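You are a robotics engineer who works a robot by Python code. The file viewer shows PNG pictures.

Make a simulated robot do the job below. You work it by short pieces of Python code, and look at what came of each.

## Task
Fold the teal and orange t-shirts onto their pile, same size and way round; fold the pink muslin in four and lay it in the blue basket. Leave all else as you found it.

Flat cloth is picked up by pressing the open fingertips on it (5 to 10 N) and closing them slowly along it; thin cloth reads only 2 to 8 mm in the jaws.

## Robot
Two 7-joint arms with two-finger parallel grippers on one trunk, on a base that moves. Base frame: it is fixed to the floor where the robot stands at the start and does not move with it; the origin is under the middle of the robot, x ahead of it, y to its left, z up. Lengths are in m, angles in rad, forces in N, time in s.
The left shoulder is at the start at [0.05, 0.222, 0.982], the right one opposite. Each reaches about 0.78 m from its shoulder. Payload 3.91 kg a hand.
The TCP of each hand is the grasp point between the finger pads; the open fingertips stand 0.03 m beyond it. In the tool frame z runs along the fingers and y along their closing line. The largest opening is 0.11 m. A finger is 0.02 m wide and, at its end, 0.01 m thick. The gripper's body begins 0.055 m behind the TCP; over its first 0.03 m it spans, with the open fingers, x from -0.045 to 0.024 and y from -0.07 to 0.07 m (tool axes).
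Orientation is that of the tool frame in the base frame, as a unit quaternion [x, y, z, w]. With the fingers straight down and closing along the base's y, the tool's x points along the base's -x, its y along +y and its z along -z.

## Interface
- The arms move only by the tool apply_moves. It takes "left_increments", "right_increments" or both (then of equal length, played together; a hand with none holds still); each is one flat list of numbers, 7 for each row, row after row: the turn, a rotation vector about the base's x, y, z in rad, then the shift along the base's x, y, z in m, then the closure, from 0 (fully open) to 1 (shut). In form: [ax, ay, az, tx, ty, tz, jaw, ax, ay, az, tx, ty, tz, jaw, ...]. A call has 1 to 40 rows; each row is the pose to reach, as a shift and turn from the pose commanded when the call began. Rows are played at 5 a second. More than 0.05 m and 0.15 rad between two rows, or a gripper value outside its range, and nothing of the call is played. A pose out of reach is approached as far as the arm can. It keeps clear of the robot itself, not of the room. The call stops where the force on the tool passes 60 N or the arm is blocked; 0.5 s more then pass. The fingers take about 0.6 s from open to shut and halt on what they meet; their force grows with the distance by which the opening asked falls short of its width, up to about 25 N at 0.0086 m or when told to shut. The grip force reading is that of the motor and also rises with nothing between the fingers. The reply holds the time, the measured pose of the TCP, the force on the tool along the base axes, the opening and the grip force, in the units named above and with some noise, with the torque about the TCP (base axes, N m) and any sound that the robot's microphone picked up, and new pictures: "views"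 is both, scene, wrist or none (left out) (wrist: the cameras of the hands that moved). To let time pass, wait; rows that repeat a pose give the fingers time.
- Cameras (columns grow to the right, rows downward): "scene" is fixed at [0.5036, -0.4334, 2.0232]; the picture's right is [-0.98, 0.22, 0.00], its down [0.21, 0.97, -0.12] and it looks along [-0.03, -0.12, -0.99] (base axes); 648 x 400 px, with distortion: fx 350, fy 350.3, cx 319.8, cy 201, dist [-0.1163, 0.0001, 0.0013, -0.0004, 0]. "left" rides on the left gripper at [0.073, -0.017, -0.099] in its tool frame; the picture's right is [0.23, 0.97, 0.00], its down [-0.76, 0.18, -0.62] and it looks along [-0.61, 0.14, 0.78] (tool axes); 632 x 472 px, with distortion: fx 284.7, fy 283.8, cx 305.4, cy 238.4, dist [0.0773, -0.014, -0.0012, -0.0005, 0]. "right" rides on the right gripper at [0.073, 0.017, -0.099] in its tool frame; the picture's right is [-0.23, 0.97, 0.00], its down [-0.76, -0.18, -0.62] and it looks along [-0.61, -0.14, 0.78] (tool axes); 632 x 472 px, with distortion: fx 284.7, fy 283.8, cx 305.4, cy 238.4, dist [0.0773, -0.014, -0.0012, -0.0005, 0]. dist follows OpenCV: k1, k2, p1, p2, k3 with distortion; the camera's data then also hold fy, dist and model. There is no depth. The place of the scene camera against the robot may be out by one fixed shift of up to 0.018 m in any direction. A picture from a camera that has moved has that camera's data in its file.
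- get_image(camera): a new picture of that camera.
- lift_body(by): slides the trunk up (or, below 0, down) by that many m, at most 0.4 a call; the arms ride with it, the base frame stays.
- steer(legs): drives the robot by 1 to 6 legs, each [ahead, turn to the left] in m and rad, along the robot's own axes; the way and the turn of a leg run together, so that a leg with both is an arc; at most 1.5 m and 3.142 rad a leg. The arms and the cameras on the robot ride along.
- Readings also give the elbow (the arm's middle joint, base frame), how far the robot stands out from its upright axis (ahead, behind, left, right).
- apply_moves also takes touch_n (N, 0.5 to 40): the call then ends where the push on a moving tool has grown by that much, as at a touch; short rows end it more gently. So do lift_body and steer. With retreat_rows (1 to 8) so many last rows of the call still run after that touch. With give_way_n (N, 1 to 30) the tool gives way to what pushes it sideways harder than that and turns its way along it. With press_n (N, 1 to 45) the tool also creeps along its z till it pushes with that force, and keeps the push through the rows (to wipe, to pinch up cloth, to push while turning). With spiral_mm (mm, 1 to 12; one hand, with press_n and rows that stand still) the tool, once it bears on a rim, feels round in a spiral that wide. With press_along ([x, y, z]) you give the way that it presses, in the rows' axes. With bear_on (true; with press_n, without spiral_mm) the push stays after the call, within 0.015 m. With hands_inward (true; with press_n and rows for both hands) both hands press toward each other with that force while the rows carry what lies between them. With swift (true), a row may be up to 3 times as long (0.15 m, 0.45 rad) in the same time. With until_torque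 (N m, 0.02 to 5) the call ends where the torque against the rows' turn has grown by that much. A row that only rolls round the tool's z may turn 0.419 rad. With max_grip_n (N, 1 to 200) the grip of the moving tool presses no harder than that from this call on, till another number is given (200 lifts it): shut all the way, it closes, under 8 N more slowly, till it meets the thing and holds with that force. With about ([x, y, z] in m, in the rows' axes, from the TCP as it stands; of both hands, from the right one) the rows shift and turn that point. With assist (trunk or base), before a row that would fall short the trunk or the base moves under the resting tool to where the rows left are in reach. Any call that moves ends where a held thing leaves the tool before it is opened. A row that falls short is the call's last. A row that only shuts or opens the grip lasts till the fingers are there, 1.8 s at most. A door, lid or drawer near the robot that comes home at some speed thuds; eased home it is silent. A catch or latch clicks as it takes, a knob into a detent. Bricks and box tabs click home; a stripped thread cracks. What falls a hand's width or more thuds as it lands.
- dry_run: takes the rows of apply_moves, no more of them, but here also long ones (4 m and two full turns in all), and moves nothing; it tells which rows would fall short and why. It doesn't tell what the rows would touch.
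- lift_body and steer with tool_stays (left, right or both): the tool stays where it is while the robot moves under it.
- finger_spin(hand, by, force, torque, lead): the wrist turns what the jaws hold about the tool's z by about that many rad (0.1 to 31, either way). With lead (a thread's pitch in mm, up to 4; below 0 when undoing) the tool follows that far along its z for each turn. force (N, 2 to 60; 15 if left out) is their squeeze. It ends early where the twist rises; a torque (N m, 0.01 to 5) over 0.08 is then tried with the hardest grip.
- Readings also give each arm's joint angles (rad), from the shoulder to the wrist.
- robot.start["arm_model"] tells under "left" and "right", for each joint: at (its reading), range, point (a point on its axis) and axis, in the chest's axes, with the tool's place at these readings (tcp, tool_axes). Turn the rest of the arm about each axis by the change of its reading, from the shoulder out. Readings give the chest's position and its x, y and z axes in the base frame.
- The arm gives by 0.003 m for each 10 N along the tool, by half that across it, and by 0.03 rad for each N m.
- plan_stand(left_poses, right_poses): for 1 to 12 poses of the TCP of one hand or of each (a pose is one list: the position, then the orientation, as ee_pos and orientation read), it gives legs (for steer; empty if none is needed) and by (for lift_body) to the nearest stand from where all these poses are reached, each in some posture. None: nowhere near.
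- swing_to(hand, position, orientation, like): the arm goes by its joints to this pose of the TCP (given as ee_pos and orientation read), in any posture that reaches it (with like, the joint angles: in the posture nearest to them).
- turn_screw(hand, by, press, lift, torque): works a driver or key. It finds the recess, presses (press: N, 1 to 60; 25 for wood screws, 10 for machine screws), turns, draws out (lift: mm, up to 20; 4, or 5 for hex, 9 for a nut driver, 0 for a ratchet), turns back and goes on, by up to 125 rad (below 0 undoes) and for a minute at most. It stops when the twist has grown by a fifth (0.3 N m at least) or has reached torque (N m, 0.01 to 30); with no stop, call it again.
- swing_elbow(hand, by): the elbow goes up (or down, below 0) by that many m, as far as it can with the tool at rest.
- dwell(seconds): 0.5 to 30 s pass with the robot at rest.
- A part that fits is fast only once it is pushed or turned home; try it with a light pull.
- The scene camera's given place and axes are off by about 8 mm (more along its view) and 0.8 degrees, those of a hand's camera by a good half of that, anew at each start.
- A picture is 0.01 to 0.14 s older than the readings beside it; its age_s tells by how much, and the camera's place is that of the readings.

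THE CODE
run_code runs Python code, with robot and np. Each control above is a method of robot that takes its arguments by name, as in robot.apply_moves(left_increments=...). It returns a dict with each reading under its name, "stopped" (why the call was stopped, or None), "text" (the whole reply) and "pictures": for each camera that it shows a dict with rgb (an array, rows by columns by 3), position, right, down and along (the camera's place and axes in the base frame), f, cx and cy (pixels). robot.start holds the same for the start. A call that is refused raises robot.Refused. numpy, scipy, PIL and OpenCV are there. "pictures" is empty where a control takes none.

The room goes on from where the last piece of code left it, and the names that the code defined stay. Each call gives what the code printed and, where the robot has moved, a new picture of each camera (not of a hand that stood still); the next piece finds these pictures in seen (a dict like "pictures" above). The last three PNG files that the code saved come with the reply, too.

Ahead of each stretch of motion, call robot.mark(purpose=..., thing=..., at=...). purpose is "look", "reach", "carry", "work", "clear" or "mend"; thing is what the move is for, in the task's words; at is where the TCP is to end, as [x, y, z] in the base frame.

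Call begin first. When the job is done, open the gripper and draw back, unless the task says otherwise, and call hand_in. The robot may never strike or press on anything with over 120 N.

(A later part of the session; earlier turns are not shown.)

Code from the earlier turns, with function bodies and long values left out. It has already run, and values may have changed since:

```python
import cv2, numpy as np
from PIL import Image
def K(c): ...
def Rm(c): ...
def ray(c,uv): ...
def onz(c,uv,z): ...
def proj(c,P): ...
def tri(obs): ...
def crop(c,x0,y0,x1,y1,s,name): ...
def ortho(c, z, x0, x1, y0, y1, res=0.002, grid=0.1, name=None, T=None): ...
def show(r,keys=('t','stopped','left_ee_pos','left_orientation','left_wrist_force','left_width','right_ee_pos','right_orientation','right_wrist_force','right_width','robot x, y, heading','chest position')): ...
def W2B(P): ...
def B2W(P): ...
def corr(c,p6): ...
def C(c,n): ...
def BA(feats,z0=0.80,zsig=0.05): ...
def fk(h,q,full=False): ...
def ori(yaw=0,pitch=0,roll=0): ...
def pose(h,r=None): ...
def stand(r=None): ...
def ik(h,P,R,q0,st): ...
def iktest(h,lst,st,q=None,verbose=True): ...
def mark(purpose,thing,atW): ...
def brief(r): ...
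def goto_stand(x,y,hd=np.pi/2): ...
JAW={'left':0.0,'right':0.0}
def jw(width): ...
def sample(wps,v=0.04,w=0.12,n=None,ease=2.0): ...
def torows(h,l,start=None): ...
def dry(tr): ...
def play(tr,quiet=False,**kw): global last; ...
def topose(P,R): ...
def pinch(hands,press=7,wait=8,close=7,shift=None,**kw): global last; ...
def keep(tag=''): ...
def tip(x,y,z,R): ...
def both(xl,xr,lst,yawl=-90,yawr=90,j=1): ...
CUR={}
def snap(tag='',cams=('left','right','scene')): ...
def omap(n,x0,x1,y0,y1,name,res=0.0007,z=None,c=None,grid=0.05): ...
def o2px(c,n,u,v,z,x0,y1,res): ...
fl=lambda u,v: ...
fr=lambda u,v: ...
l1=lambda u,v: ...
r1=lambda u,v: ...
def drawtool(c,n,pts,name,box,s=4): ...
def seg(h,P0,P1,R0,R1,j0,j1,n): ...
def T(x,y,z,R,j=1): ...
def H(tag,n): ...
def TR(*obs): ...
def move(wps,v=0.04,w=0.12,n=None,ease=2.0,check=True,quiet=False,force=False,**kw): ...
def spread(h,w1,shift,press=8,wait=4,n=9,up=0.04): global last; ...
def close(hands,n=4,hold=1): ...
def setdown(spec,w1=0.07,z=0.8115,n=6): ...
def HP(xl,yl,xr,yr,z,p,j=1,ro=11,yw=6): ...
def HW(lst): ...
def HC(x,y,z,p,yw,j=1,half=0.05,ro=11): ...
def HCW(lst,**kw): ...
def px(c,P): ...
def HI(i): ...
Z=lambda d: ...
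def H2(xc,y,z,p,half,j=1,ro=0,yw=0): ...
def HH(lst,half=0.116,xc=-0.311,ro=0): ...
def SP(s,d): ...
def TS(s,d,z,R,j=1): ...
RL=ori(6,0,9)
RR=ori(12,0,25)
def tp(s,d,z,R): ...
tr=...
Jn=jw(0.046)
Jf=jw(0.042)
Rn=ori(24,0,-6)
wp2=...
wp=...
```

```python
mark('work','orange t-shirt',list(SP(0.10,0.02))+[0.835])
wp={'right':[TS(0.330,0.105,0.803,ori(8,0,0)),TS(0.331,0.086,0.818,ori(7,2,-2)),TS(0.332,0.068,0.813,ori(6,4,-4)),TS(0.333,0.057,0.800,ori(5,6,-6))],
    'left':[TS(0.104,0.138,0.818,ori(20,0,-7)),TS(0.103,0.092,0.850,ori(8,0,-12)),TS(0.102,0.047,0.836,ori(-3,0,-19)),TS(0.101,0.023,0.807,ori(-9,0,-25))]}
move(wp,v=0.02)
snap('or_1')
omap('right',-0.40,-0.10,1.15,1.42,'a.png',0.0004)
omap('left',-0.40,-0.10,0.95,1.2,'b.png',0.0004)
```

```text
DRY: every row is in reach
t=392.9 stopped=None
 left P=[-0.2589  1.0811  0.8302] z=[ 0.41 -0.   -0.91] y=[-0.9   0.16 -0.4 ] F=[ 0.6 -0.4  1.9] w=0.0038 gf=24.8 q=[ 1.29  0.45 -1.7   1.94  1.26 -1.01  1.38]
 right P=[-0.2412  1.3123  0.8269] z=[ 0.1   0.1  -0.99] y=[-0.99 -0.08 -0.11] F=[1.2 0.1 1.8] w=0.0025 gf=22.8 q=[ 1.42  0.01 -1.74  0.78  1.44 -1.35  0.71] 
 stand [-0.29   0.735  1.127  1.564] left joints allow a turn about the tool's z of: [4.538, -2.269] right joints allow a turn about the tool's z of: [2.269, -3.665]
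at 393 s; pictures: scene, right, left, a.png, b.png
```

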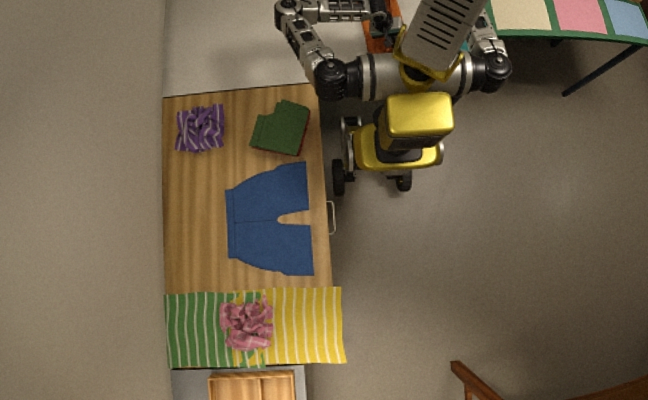

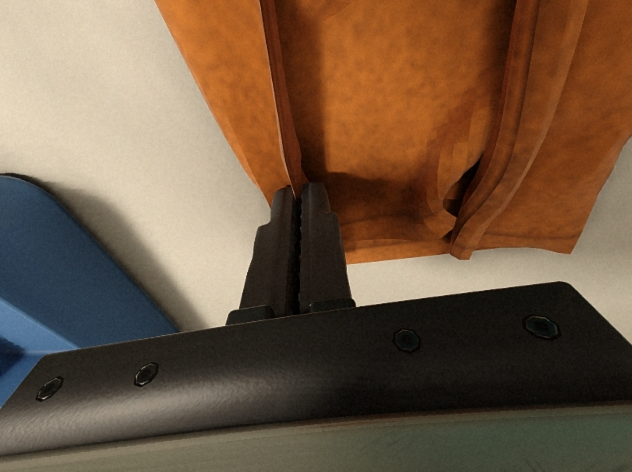

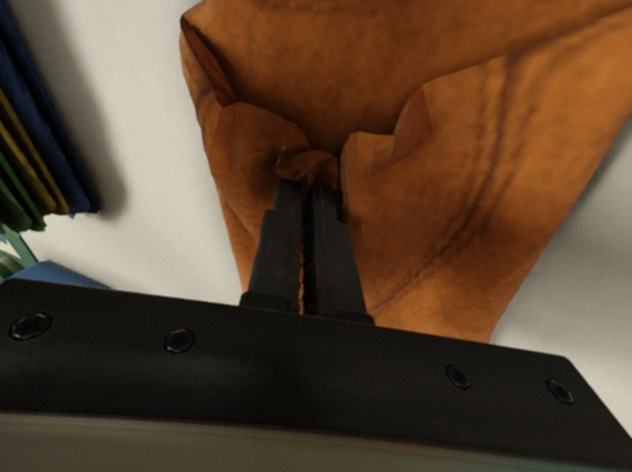

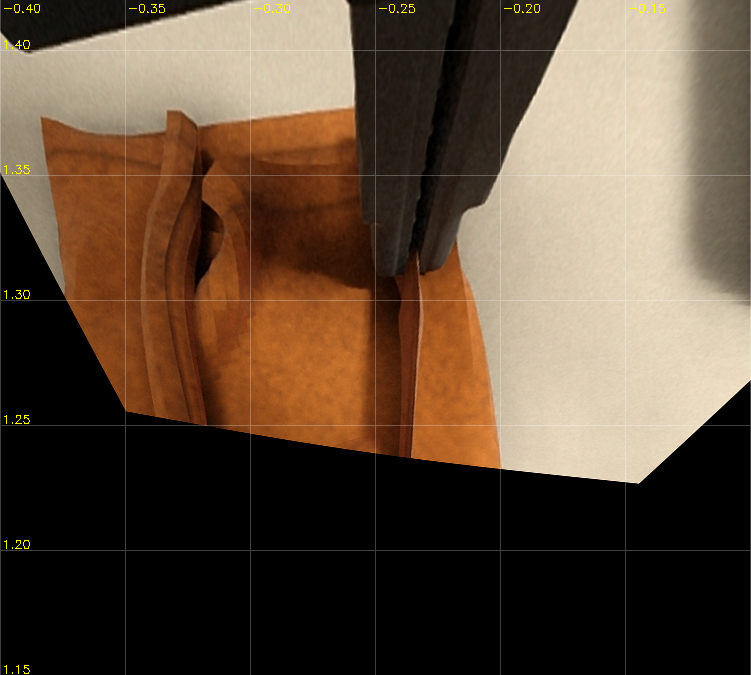

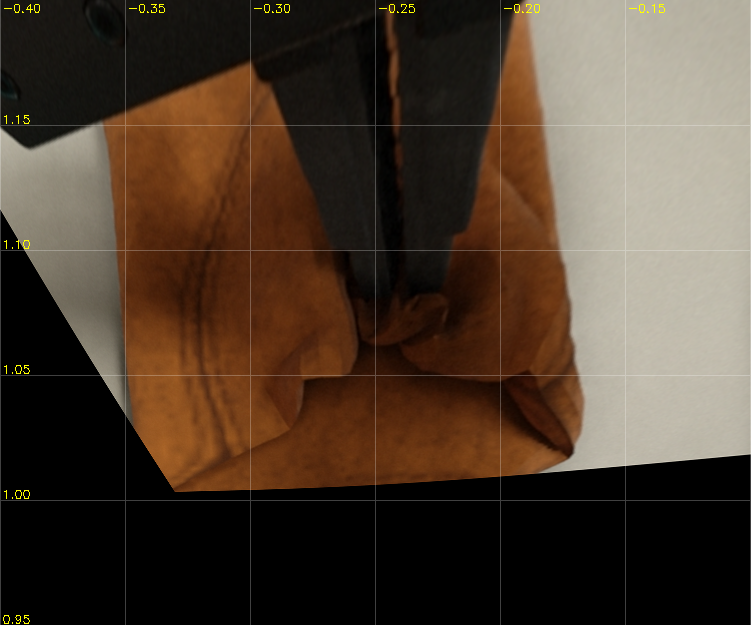

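```python
mark('clear','orange t-shirt',list(SP(0.10,-0.01))+[0.90])
RR=ori(5,7,-6); RL=ori(-9,0,-25)
tr={'right':seg('right',pose('right')[0],tp(0.333,0.050,0.797,RR),RR,RR,1,1,2)+seg('right',tp(0.333,0.050,0.797,RR),tp(0.333,0.025,0.802,RR),RR,RR,1,jw(0.024),4),
    'left':seg('left',pose('left')[0],tp(0.101,0.013,0.804,RL),RL,RL,1,1,2)+seg('left',tp(0.101,0.013,0.804,RL),tp(0.101,-0.010,0.814,RL),RL,RL,1,jw(0.028),4)}
dry(tr); play(tr,quiet=True)
mark('reach','orange t-shirt',list(SP(0.375,0.0))+[0.88])
wp={'right':[TS(0.33,0.022,0.845,ori(8,6,-4),jw(0.03)),TS(0.29,0.06,0.915,ori(50,4,4),jw(0.05)),TS(0.26,0.08,0.94,ori(96,0,10),jw(0.056))],
    'left':[TS(0.101,-0.022,0.855,ori(-12,0,-20),jw(0.03)),TS(0.13,-0.07,0.92,ori(-48,0,-14),jw(0.05)),TS(0.18,-0.08,0.95,ori(-84,0,-10),jw(0.056))]}
move(wp,v=0.04,w=0.135)
snap('ostrip')
omap('left',-0.47,-0.07,0.95,1.42,'a.png',0.0005)
omap('right',-0.47,-0.07,0.95,1.42,'b.png',0.0005)
```

```text
DRY: every row is in reach
DRY: every row is in reach
t=398.3 stopped=None
 left P=[-0.3612  1.1483  0.9797] z=[ 0.17 -0.   -0.99] y=[-0.1   1.   -0.02] F=[-0.1 -1.8 -0.1] w=0.0546 gf=0.1 q=[ 1.64  0.6  -1.54  1.86  1.7  -1.46 -0.2 ]
 right P=[-0.2009  1.2453  0.9699] z=[-0.17  0.   -0.99] y=[ 0.1  -0.99 -0.02] F=[0.7 1.4 0.9] w=0.0546 gf=0.1 q=[ 1.6   0.46 -1.52  1.4   1.69 -1.5  -0.75] 
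 stand [-0.29   0.735  1.13   1.564] left joints allow a turn about the tool's z of: [2.793, -3.142] right joints allow a turn about the tool's z of: [3.84, -2.269]
at 398 s; pictures: scene, right, left, a.png, b.png
```

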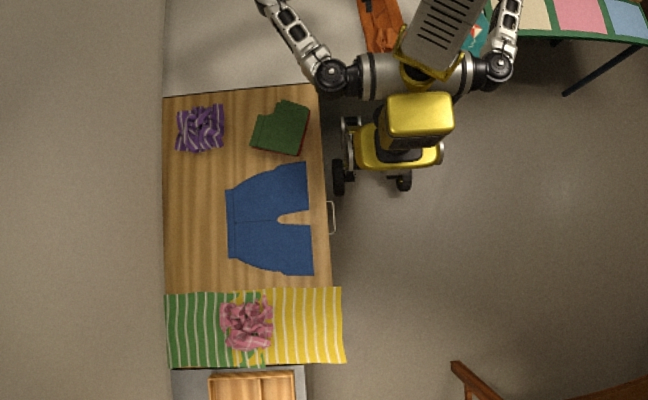

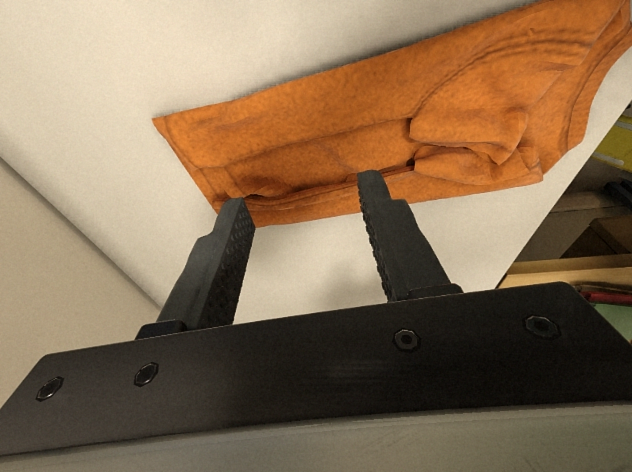

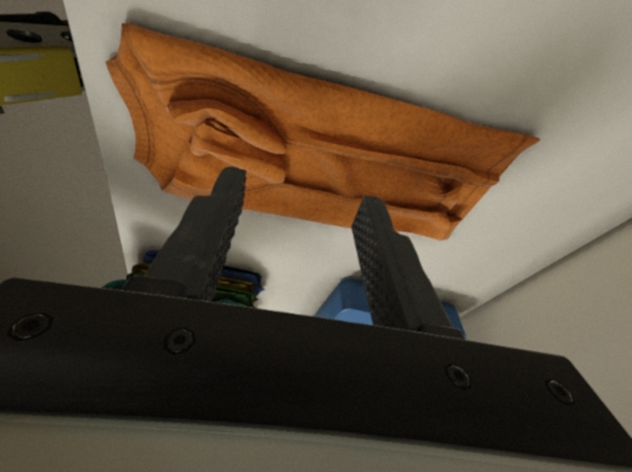

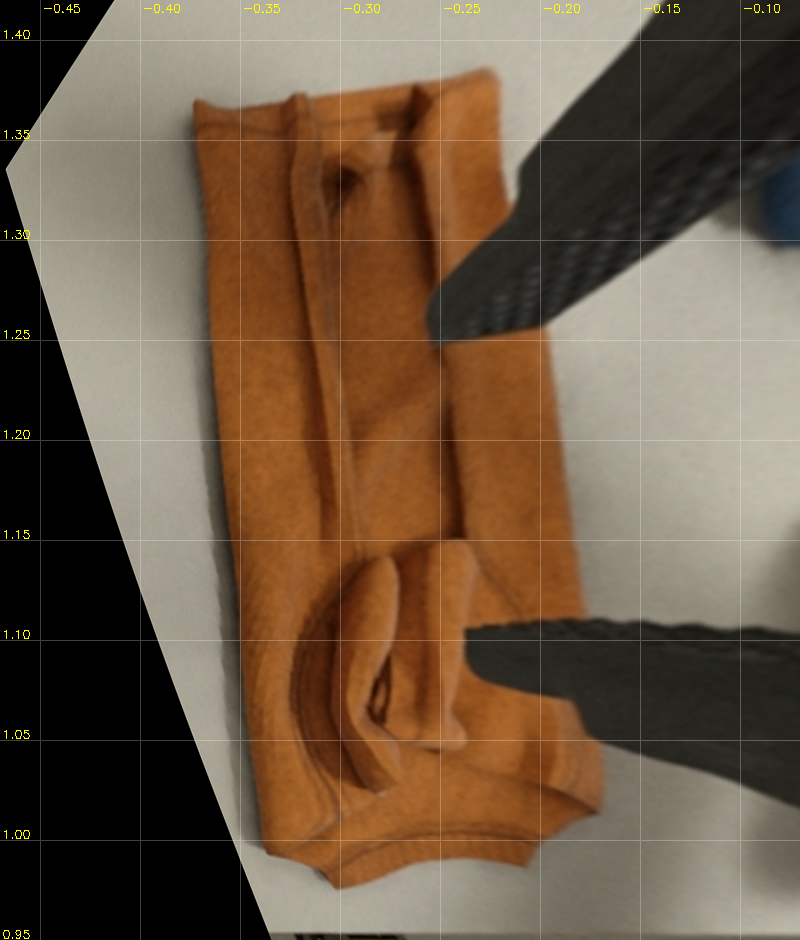

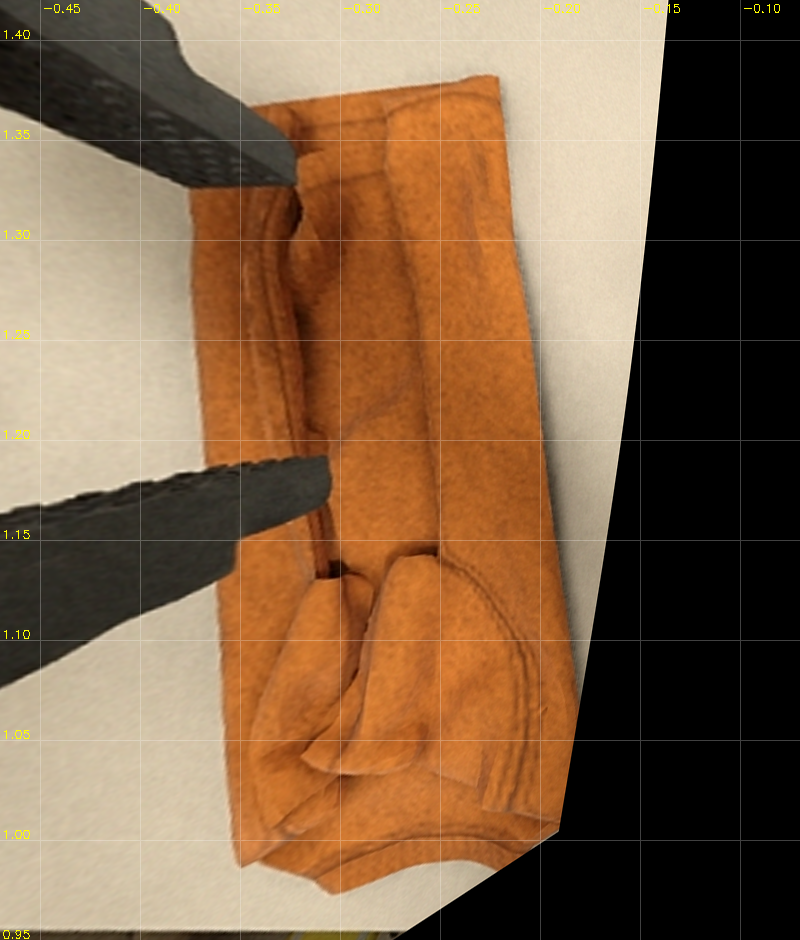

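```python
last=robot.steer(legs=[[0.035,0]]); brief(last)
J=jw(0.052)
wp=HW([(-0.352,1.30,-0.24,1.33,0.88,0,J,11,6.5),(-0.346,1.357,-0.248,1.368,0.82,0,J,11,6.5)])
move(wp,v=0.04)
snap('ohf0')
omap('left',-0.42,-0.17,1.25,1.45,'b.png',0.0003)
omap('right',-0.42,-0.17,1.25,1.45,'c.png',0.0003)
```

```text
t=399.4 stopped=None
 left P=[-0.3608  1.1827  0.9792] z=[ 0.17 -0.   -0.99] y=[-0.1   0.99 -0.02] F=[-0.6 -0.1  0.3] w=0.0546 gf=0.0 q=[ 1.64  0.61 -1.54  1.86  1.7  -1.46 -0.2 ]
 right P=[-0.2006  1.2801  0.9697] z=[-0.17 -0.   -0.99] y=[ 0.1  -0.99 -0.02] F=[0.9 0.5 1.4] w=0.0546 gf=0.2 q=[ 1.6   0.46 -1.52  1.4   1.69 -1.5  -0.75] 
 stand [-0.29   0.77   1.13   1.565] 
DRY: every row is in reach
t=402.2 stopped=None
 left P=[-0.352   1.358   0.8501] z=[ 0.19  0.   -0.98] y=[-0.11  0.99 -0.02] F=[-1.  -0.6 -0.7] w=0.0517 gf=0.2 q=[ 1.4   0.16 -1.58  0.77  1.65 -1.31 -0.87]
 right P=[-0.2424  1.3677  0.8497] z=[-0.19  0.   -0.98] y=[ 0.11 -0.99 -0.03] F=[ 0.4 -0.3  0.9] w=0.0514 gf=0.1 q=[ 1.39  0.02 -1.53  0.55  1.61 -1.34 -1.18] 
 stand [-0.29   0.769  1.13   1.565] left joints allow a turn about the tool's z of: [2.094, -3.84] right joints allow a turn about the tool's z of: [4.189, -1.745]
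at 402 s; pictures: scene, right, left, b.png, c.png
```

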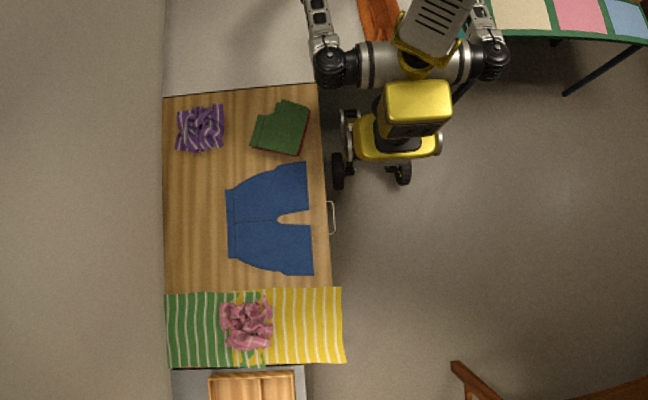

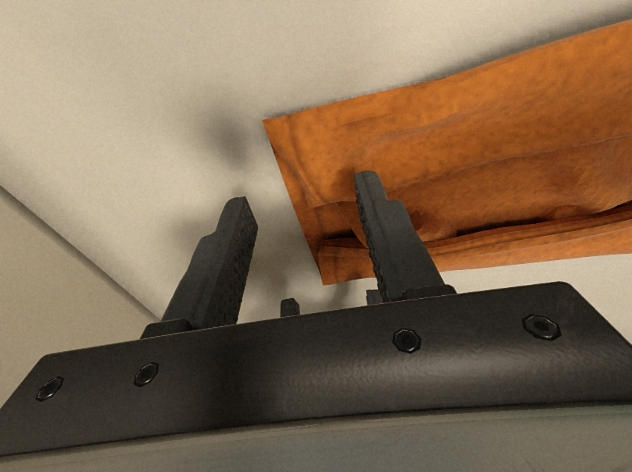

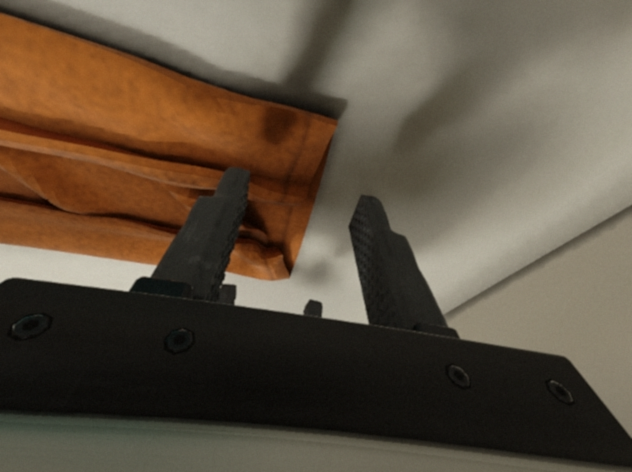

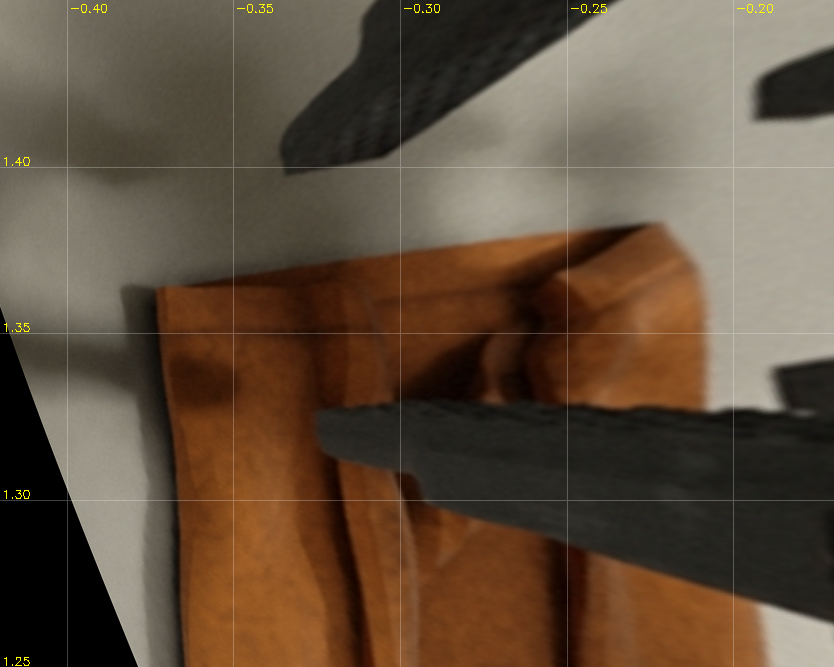

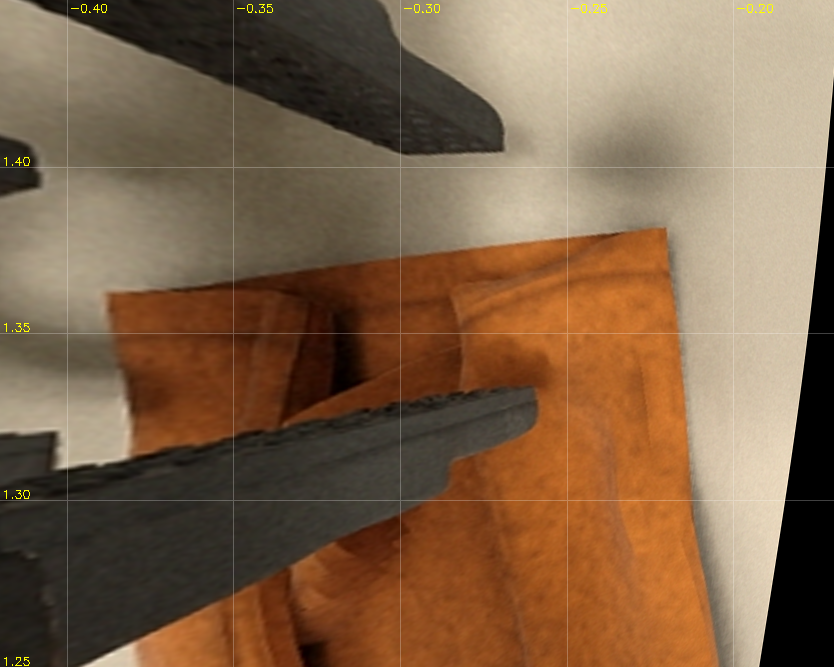

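```python
wp=HW([(-0.347,1.3555,-0.248,1.367,0.80,-1,J,11,6.5),(-0.347,1.3555,-0.248,1.367,0.7845,-2,J,11,6.5)])
move(wp,v=0.02)
pinch(['left','right'],press=7,wait=3,close=7,shift={'left':[0.002,-0.018,0],'right':[0.002,-0.018,0]})
```

```text
DRY: every row is in reach
t=404.7 stopped=None
 left P=[-0.3521  1.3562  0.8141] z=[ 0.19 -0.03 -0.98] y=[-0.11  0.99 -0.05] F=[-0.8  0.5  3.8] w=0.0517 gf=0.1 q=[ 1.34  0.1  -1.58  0.62  1.64 -1.3  -0.95]
 right P=[-0.2419  1.3657  0.815 ] z=[-0.19 -0.04 -0.98] y=[ 0.11 -0.99  0.02] F=[0.4 1.4 4.5] w=0.0514 gf=0.2 q=[ 1.33 -0.23 -0.71  0.05  0.84 -1.36 -1.46] 
 stand [-0.29   0.769  1.128  1.565] left joints allow a turn about the tool's z of: [1.92, -3.84] right joints allow a turn about the tool's z of: [0.0, 0.0]
t=406.2 stopped=None
 left P=[-0.3506  1.3518  0.8141] z=[ 0.19 -0.03 -0.98] y=[-0.11  0.99 -0.05] F=[0.  2.8 5.1] w=0.0374 gf=0.0 q=[ 1.34  0.12 -1.58  0.67  1.64 -1.3  -0.92]
 right P=[-0.2418  1.3637  0.8146] z=[-0.19 -0.04 -0.98] y=[ 0.11 -0.99  0.02] F=[0.1 1.2 6.8] w=0.0374 gf=0.0 q=[ 1.34 -0.24 -0.7   0.02  0.84 -1.36 -1.47] 
 stand [-0.29   0.769  1.128  1.565] right hand out of reach, approached as far as the arm can: row 5 (row 5: joint 4 at its end (1 is at the shoulder); short by 0.002 m and 0.0 rad) left joints allow a turn about the tool's z of: [2.094, -3.84] right joints allow a turn about the tool's z of: [4.363, -1.396]
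at 406 s; pictures: scene, right, left
```

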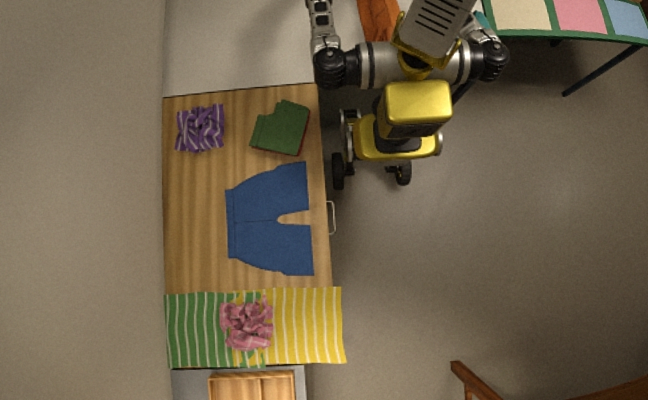

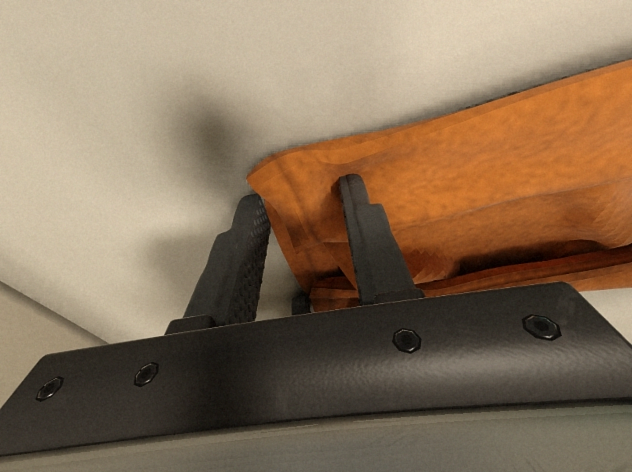

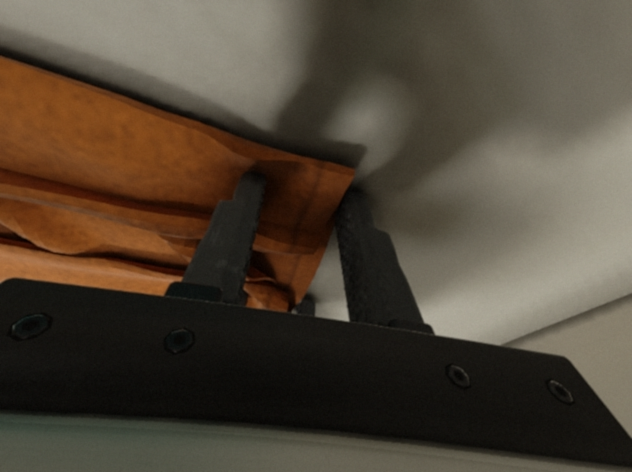

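```python
mark('mend','orange t-shirt',[-0.296,1.345,0.814])
args={}
for h in ('left','right'):
    j0=jw(0.0374); rows=[]; sh=W2B([0.0015,-0.0135,0]); rv=W2B([np.radians(3),0,0])
    for i in range(6):
        f=(i+1)/6; g=min(1,(i+1)/2)
        rows+=[float(x) for x in rv*g]+[float(x) for x in sh*f]+[float(j0+(1-j0)*f)]
    rows+=rows[-7:]
    args[h+'_increments']=rows; JAW[h]=1.0
last=robot.apply_moves(press_n=6,**args); brief(last)
```

```text
t=407.1 stopped=None
 left P=[-0.3501  1.3488  0.8145] z=[ 0.19 -0.01 -0.98] y=[-0.11  0.99 -0.03] F=[-1.4  2.7  7.2] w=0.0300 gf=0.1 q=[ 1.34  0.15 -1.58  0.75  1.62 -1.27 -0.88]
 right P=[-0.242   1.3638  0.8145] z=[-0.19 -0.04 -0.98] y=[ 0.11 -0.99  0.02] F=[ 1.6 -0.5  8.1] w=0.0307 gf=0.6 q=[ 1.33 -0.24 -0.7   0.03  0.84 -1.36 -1.46] 
 stand [-0.29   0.768  1.128  1.565] right hand out of reach, approached as far as the arm can: row 1 (row 1: joint 4 at its end (1 is at the shoulder); short by 0.002 m and 0.017 rad) left joints allow a turn about the tool's z of: [2.094, -3.84] right joints allow a turn about the tool's z of: [4.363, -1.396]
at 407 s; pictures: scene, right, left
```

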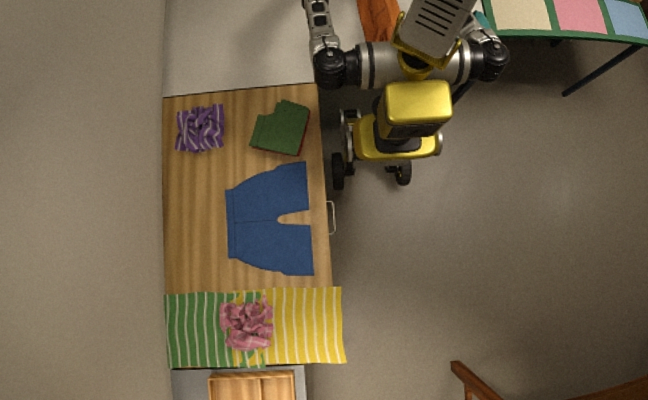

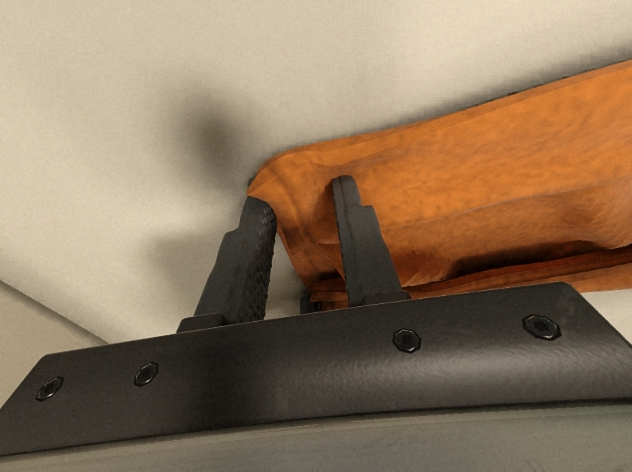

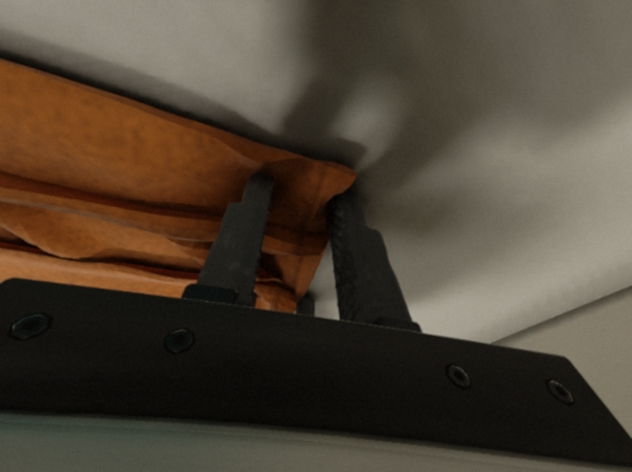

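```python
args={}
for h in ('left','right'):
    j0=jw(0.030); rows=[]
    for i in range(5):
        f=(i+1)/5; rows+=[0,0,0,0,0,0,float(j0+(1-j0)*f)]
    args[h+'_increments']=rows; JAW[h]=1.0
last=robot.apply_moves(**args); brief(last)
wp=HW([(-0.343,1.335,-0.246,1.348,0.83,2,1,11,6.5),(-0.338,1.27,-0.24,1.283,0.885,5,1,11,6.5)])
r=dry(sample(wp,v=0.028))
```

```text
t=413.9 stopped=None
 left P=[-0.3498  1.3483  0.8148] z=[ 0.2  -0.01 -0.98] y=[-0.11  0.99 -0.03] F=[ 0.8 -2.1  8.1] w=0.0065 gf=4.5 q=[ 1.34  0.15 -1.58  0.75  1.62 -1.27 -0.88]
 right P=[-0.2425  1.3638  0.8149] z=[-0.18 -0.04 -0.98] y=[ 0.11 -0.99  0.02] F=[ 1.  -0.3  7.5] w=0.0073 gf=5.4 q=[ 1.33 -0.24 -0.71  0.04  0.84 -1.36 -1.46] 
 stand [-0.29   0.768  1.128  1.565] left joints allow a turn about the tool's z of: [2.094, -3.84] right joints allow a turn about the tool's z of: [4.363, -1.396]
DRY: every row is in reach
at 414 s; pictures: scene, right, left
```

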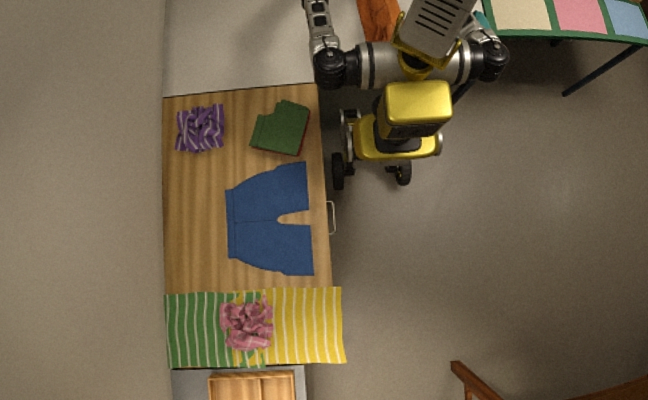

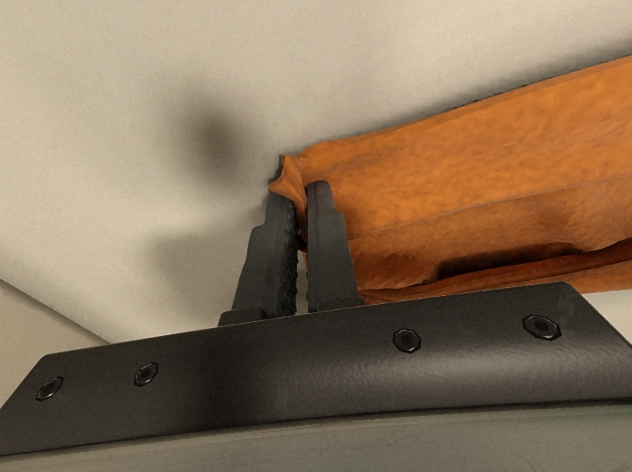

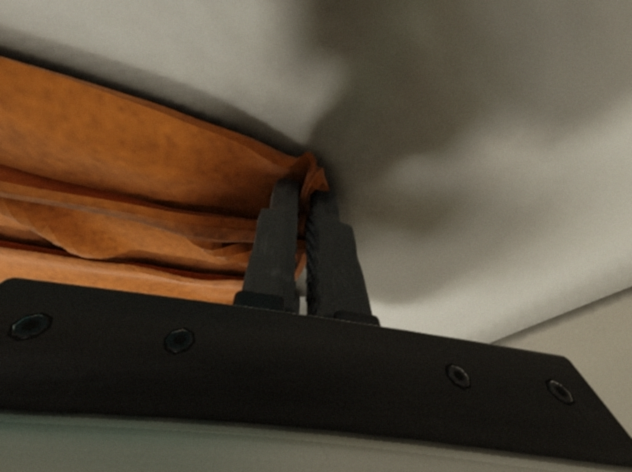

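```python
mark('work','orange t-shirt',[-0.262,1.065,0.855])
wp=HW([(-0.343,1.337,-0.246,1.351,0.83,2,1,11,6.5),(-0.338,1.29,-0.24,1.303,0.885,5,1,11,6.5),(-0.332,1.235,-0.234,1.247,0.912,8,1,11,6.5)])
move(wp,v=0.028)
last=robot.steer(legs=[[-0.035,0]]); brief(last)
wp=HW([(-0.32,1.13,-0.222,1.141,0.897,11,1,11,6.5),(-0.315,1.088,-0.217,1.099,0.864,12,1,11,6.5),(-0.313,1.068,-0.215,1.079,0.834,12,1,11,6.5)])
move(wp,v=0.025)
snap('ohf1')
omap('left',-0.45,-0.10,0.93,1.28,'b.png',0.0005)
omap('right',-0.45,-0.10,0.93,1.28,'c.png',0.0005)
```

```text
DRY: every row is in reach
t=416.2 stopped=None
 left P=[-0.3387  1.2312  0.9371] z=[ 0.18  0.14 -0.97] y=[-0.11  0.99  0.12] F=[ 0.1  0.1 -0.4] w=0.0032 gf=24.8 q=[ 1.56  0.52 -1.59  1.74  1.49 -1.33 -0.23]
 right P=[-0.2278  1.2422  0.9378] z=[-0.19  0.14 -0.97] y=[ 0.11 -0.98 -0.17] F=[1.2 0.8 1.5] w=0.0044 gf=25.1 q=[ 1.04  0.36 -0.9   1.7   1.06 -1.8  -0.66] 
 stand [-0.29   0.77   1.131  1.565] left joints allow a turn about the tool's z of: [2.793, -3.142] right joints allow a turn about the tool's z of: [3.84, -2.443]
t=417.3 stopped=None
 left P=[-0.3389  1.1957  0.9372] z=[ 0.18  0.14 -0.97] y=[-0.11  0.99  0.12] F=[ 0.1 -0.2  0.1] w=0.0032 gf=24.4 q=[ 1.56  0.52 -1.59  1.74  1.49 -1.33 -0.23]
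 right P=[-0.2278  1.2066  0.9387] z=[-0.19  0.14 -0.97] y=[ 0.11 -0.98 -0.17] F=[ 0.7 -0.1  1.7] w=0.0044 gf=25.3 q=[ 1.04  0.36 -0.9   1.7   1.06 -1.81 -0.66] 
 stand [-0.29   0.734  1.131  1.567] 
DRY: every row is in reach
t=419.5 stopped=None
 left P=[-0.3188  1.0613  0.8624] z=[ 0.19  0.2  -0.96] y=[-0.11  0.98  0.18] F=[-0.2  0.9  1.1] w=0.0032 gf=25.5 q=[ 1.41  0.52 -1.75  2.22  1.06 -1.3   0.31]
 right P=[-0.209   1.0733  0.8626] z=[-0.19  0.2  -0.96] y=[ 0.11 -0.97 -0.22] F=[-0.4  1.3  1.7] w=0.0044 gf=24.8 q=[ 0.82  0.64 -1.13  2.25  0.91 -1.65 -0.34] 
 stand [-0.29   0.734  1.131  1.567] left joints allow a turn about the tool's z of: [4.014, -3.316] right joints allow a turn about the tool's z of: [3.665, -3.316]
at 420 s; pictures: scene, right, left, b.png, c.png
```

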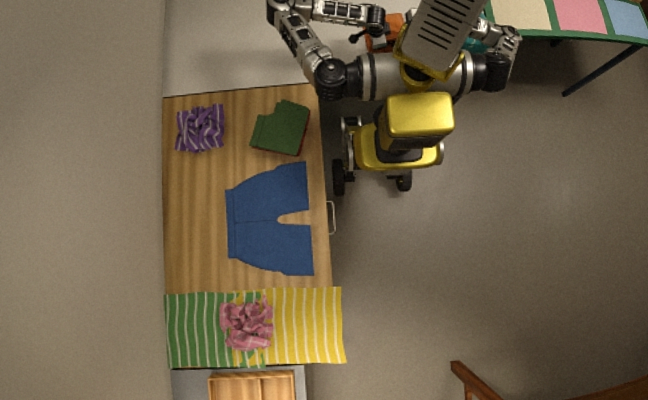

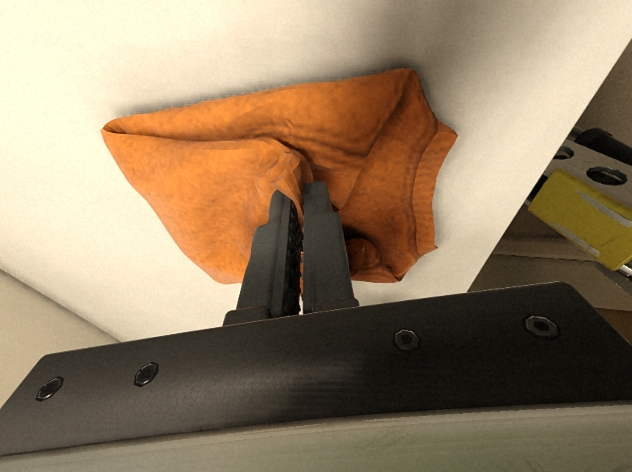

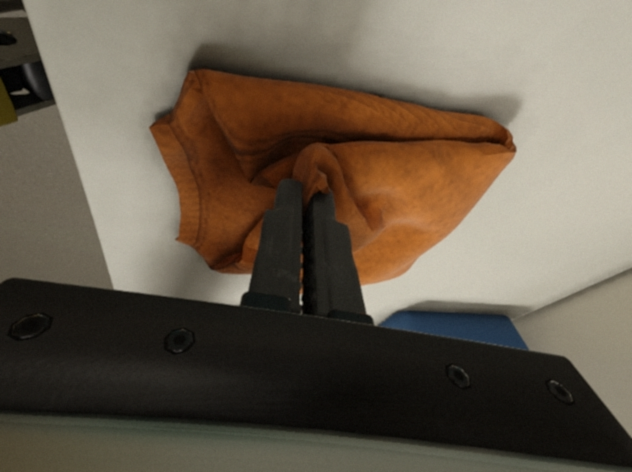

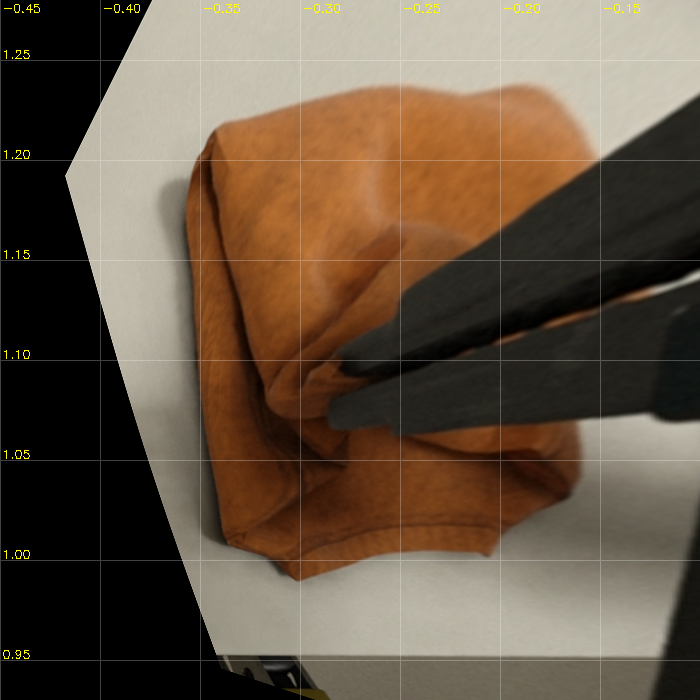

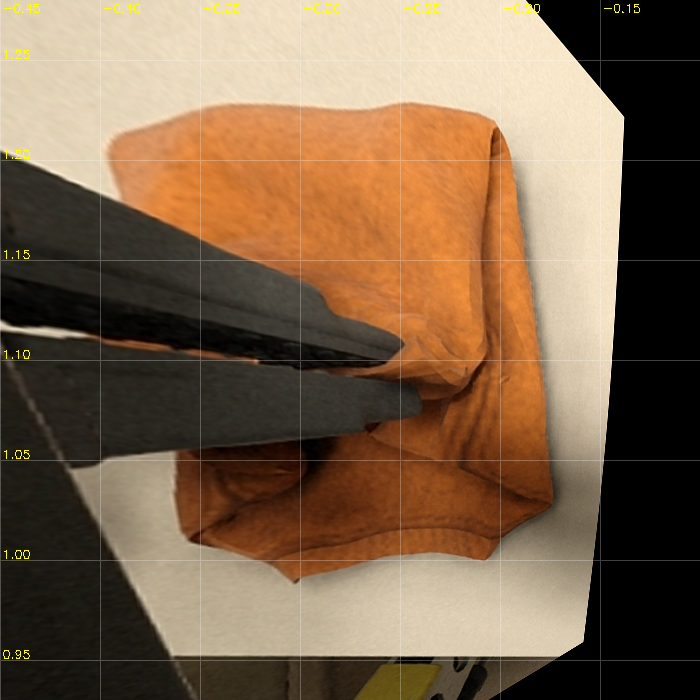

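```python
print([k for k in last.keys()])
for h in ('left','right'): print(h,B2W(last[h+'_elbow']).round(3))
```

```text
['stopped', 'text', 't', 'left_ee_pos', 'left_orientation', 'left_wrist_force', 'left_torque', 'left_width', 'left_finger_force', 'left_joint angles', 'left_elbow', 'right_ee_pos', 'right_orientation', 'right_wrist_force', 'right_torque', 'right_width', 'right_finger_force', 'right_joint angles', 'right_elbow', "left joints allow a turn about the tool's z of", "right joints allow a turn about the tool's z of", 'trunk travel left (down, up)', 'robot x, y, heading', 'stands out', 'chest position', 'chest axes', 'pictures']
left [-0.64   1.051  1.084]
right [0.097 0.97  0.967]
at 420 s; pictures: none, as the robot has not moved
```

```python
mark('mend','orange t-shirt',list(pose('right')[0]))
last=robot.swing_elbow(hand='right',by=0.11); brief(last); print(B2W(last['right_elbow']))
mark('clear','orange t-shirt',[-0.262,1.04,0.89])
J1=jw(0.028); J2=jw(0.036)
wp=HW([(-0.313,1.057,-0.215,1.068,0.822,12,1,11,6.5),(-0.312,1.046,-0.214,1.057,0.823,10,J1,11,6.5),(-0.310,1.030,-0.212,1.041,0.83,6,J2,11,6.5),(-0.31,1.030,-0.212,1.041,0.865,4,J2,11,6.5)])
move(wp,v=0.012,ease=1)
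mark('reach','orange t-shirt',[-0.277,1.195,0.90])
wp=HW([(-0.318,1.09,-0.218,1.10,0.90,2,jw(0.055),11,6.5),(-0.326,1.17,-0.226,1.181,0.895,0,jw(0.06),11,6.5)])
move(wp,v=0.04)
snap('ohf2')
omap('left',-0.45,-0.10,0.93,1.28,'b.png',0.0005)
omap('right',-0.45,-0.10,0.93,1.28,'c.png',0.0005)
```

```text
t=420.9 stopped=None
 left P=[-0.3192  1.0615  0.8624] z=[ 0.19  0.2  -0.96] y=[-0.11  0.98  0.18] F=[-0.3  1.6  1. ] w=0.0032 gf=24.8 q=[ 1.41  0.52 -1.75  2.22  1.06 -1.3   0.31]
 right P=[-0.2093  1.073   0.8622] z=[-0.19  0.2  -0.96] y=[ 0.11 -0.97 -0.23] F=[-0.1  0.2  1. ] w=0.0044 gf=25.1 q=[ 1.35  0.71 -1.68  2.26  1.06 -1.29 -0.1 ] 
 stand [-0.29   0.734  1.13   1.567] 
[0.1135 1.0131 1.075 ]
DRY: every row is in reach
t=422.8 stopped=None
 left P=[-0.3153  1.0281  0.8949] z=[ 0.19  0.08 -0.98] y=[-0.11  0.99  0.06] F=[ 0.4  1.4 -1.1] w=0.0370 gf=0.1 q=[ 1.46  0.51 -1.67  2.27  1.28 -1.35  0.33]
 right P=[-0.2057  1.039   0.8949] z=[-0.2   0.07 -0.98] y=[ 0.11 -0.99 -0.09] F=[ 1.5  0.5 -0.1] w=0.0344 gf=0.2 q=[ 1.4   0.74 -1.6   2.33  1.3  -1.36 -0.1 ] 
 stand [-0.29   0.734  1.131  1.567] left joints allow a turn about the tool's z of: [3.316, -2.967] right joints allow a turn about the tool's z of: [3.142, -2.967]
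DRY: every row is in reach
t=424.6 stopped=None
 left P=[-0.3316  1.1701  0.9239] z=[ 0.19 -0.01 -0.98] y=[-0.11  0.99 -0.03] F=[ 0.2 -1.3  0.8] w=0.0592 gf=0.1 q=[ 1.52  0.5  -1.57  1.72  1.59 -1.38 -0.23]
 right P=[-0.2203  1.1807  0.9246] z=[-0.19 -0.   -0.98] y=[ 0.12 -0.99 -0.02] F=[0.5 0.2 1.4] w=0.0594 gf=0.1 q=[ 1.48  0.54 -1.51  1.7   1.58 -1.42 -0.55] 
 stand [-0.29   0.734  1.129  1.567] left joints allow a turn about the tool's z of: [2.618, -3.142] right joints allow a turn about the tool's z of: [3.491, -2.443]
at 425 s; pictures: scene, right, left, b.png, c.png
```

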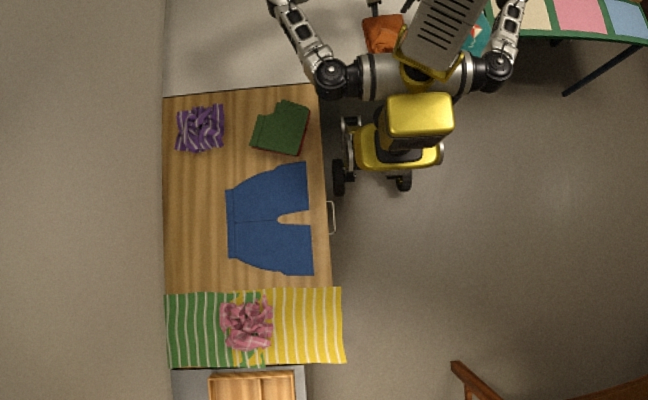

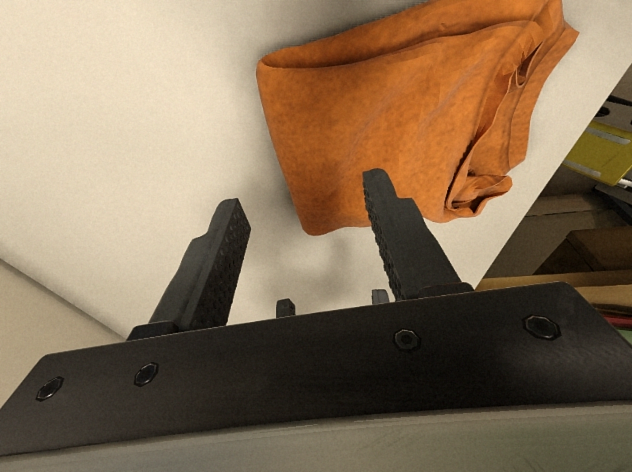

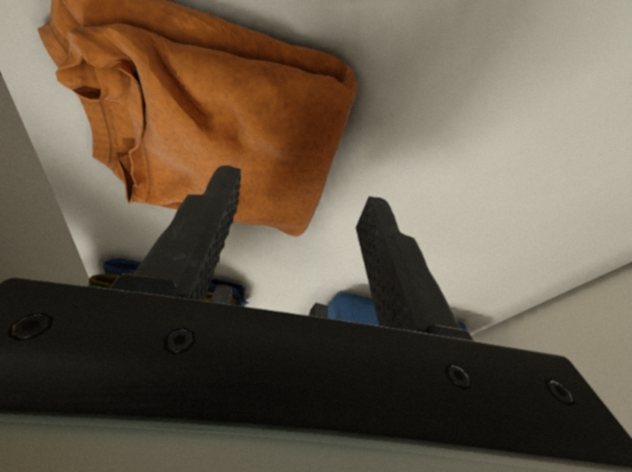

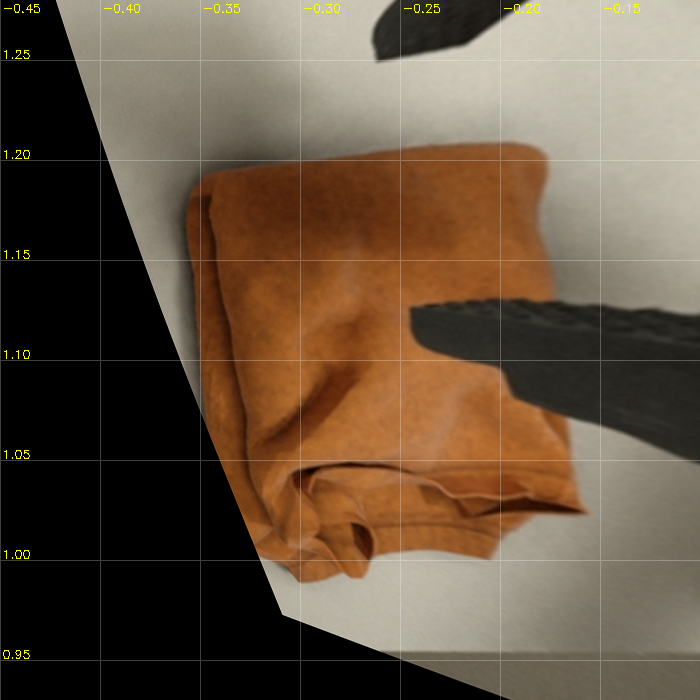

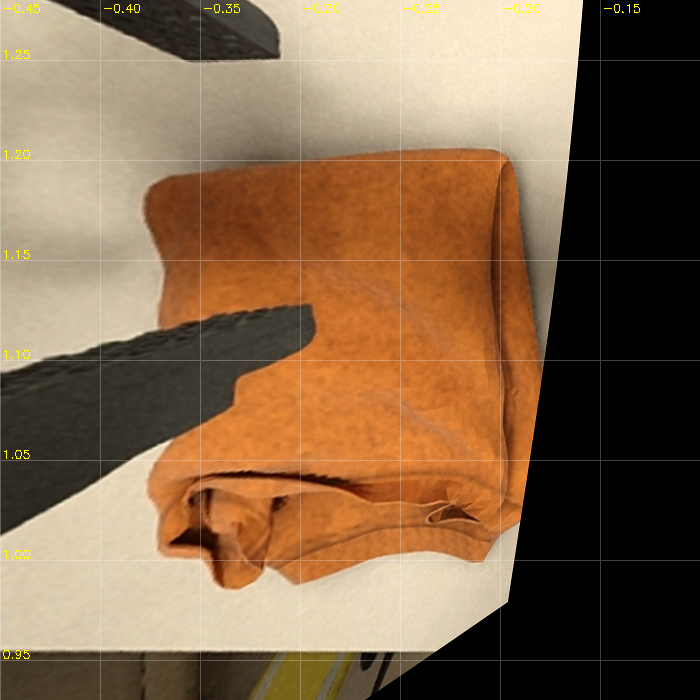

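```python
J=jw(0.058)
wp=HW([(-0.325,1.186,-0.225,1.196,0.83,-6,J,11,6),(-0.325,1.187,-0.225,1.197,0.787,-6,J,11,6)])
move(wp,v=0.028)
snap('opk0')
Image.fromarray(np.hstack([CUR['left']['rgb'],CUR['right']['rgb']])).save('a.png')
pinch(['left','right'],press=6,wait=3,close=7,shift={'left':[0.002,-0.021,0],'right':[0.002,-0.021,0]})
```

```text
DRY: every row is in reach
t=426.3 stopped=None
 left P=[-0.3303  1.1903  0.8175] z=[ 0.19 -0.1  -0.98] y=[-0.1   0.99 -0.12] F=[ 0.3 -0.4  3.5] w=0.0594 gf=0.5 q=[ 1.32  0.4  -1.63  1.44  1.55 -1.27 -0.42]
 right P=[-0.2198  1.2004  0.8167] z=[-0.19 -0.1  -0.98] y=[ 0.1  -0.99  0.09] F=[1.7 0.2 4.3] w=0.0594 gf=0.0 q=[ 1.3   0.44 -1.59  1.41  1.55 -1.3  -0.72] 
 stand [-0.29   0.734  1.131  1.567] left joints allow a turn about the tool's z of: [2.443, -3.316] right joints allow a turn about the tool's z of: [3.665, -2.269]
t=429.0 stopped=None
 left P=[-0.3283  1.1701  0.8183] z=[ 0.19 -0.1  -0.98] y=[-0.1   0.99 -0.12] F=[0.5 3.8 6. ] w=0.0080 gf=19.4 q=[ 1.32  0.43 -1.64  1.54  1.52 -1.26 -0.35]
 right P=[-0.2183  1.1803  0.8187] z=[-0.19 -0.1  -0.98] y=[ 0.1  -0.99  0.09] F=[0.3 2.2 5.9] w=0.0078 gf=21.7 q=[ 1.29  0.48 -1.6   1.52  1.52 -1.3  -0.65] 
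 stand [-0.29   0.733  1.131  1.567] left joints allow a turn about the tool's z of: [2.618, -3.316] right joints allow a turn about the tool's z of: [3.665, -2.269]
at 429 s; pictures: scene, right, left, a.png
```

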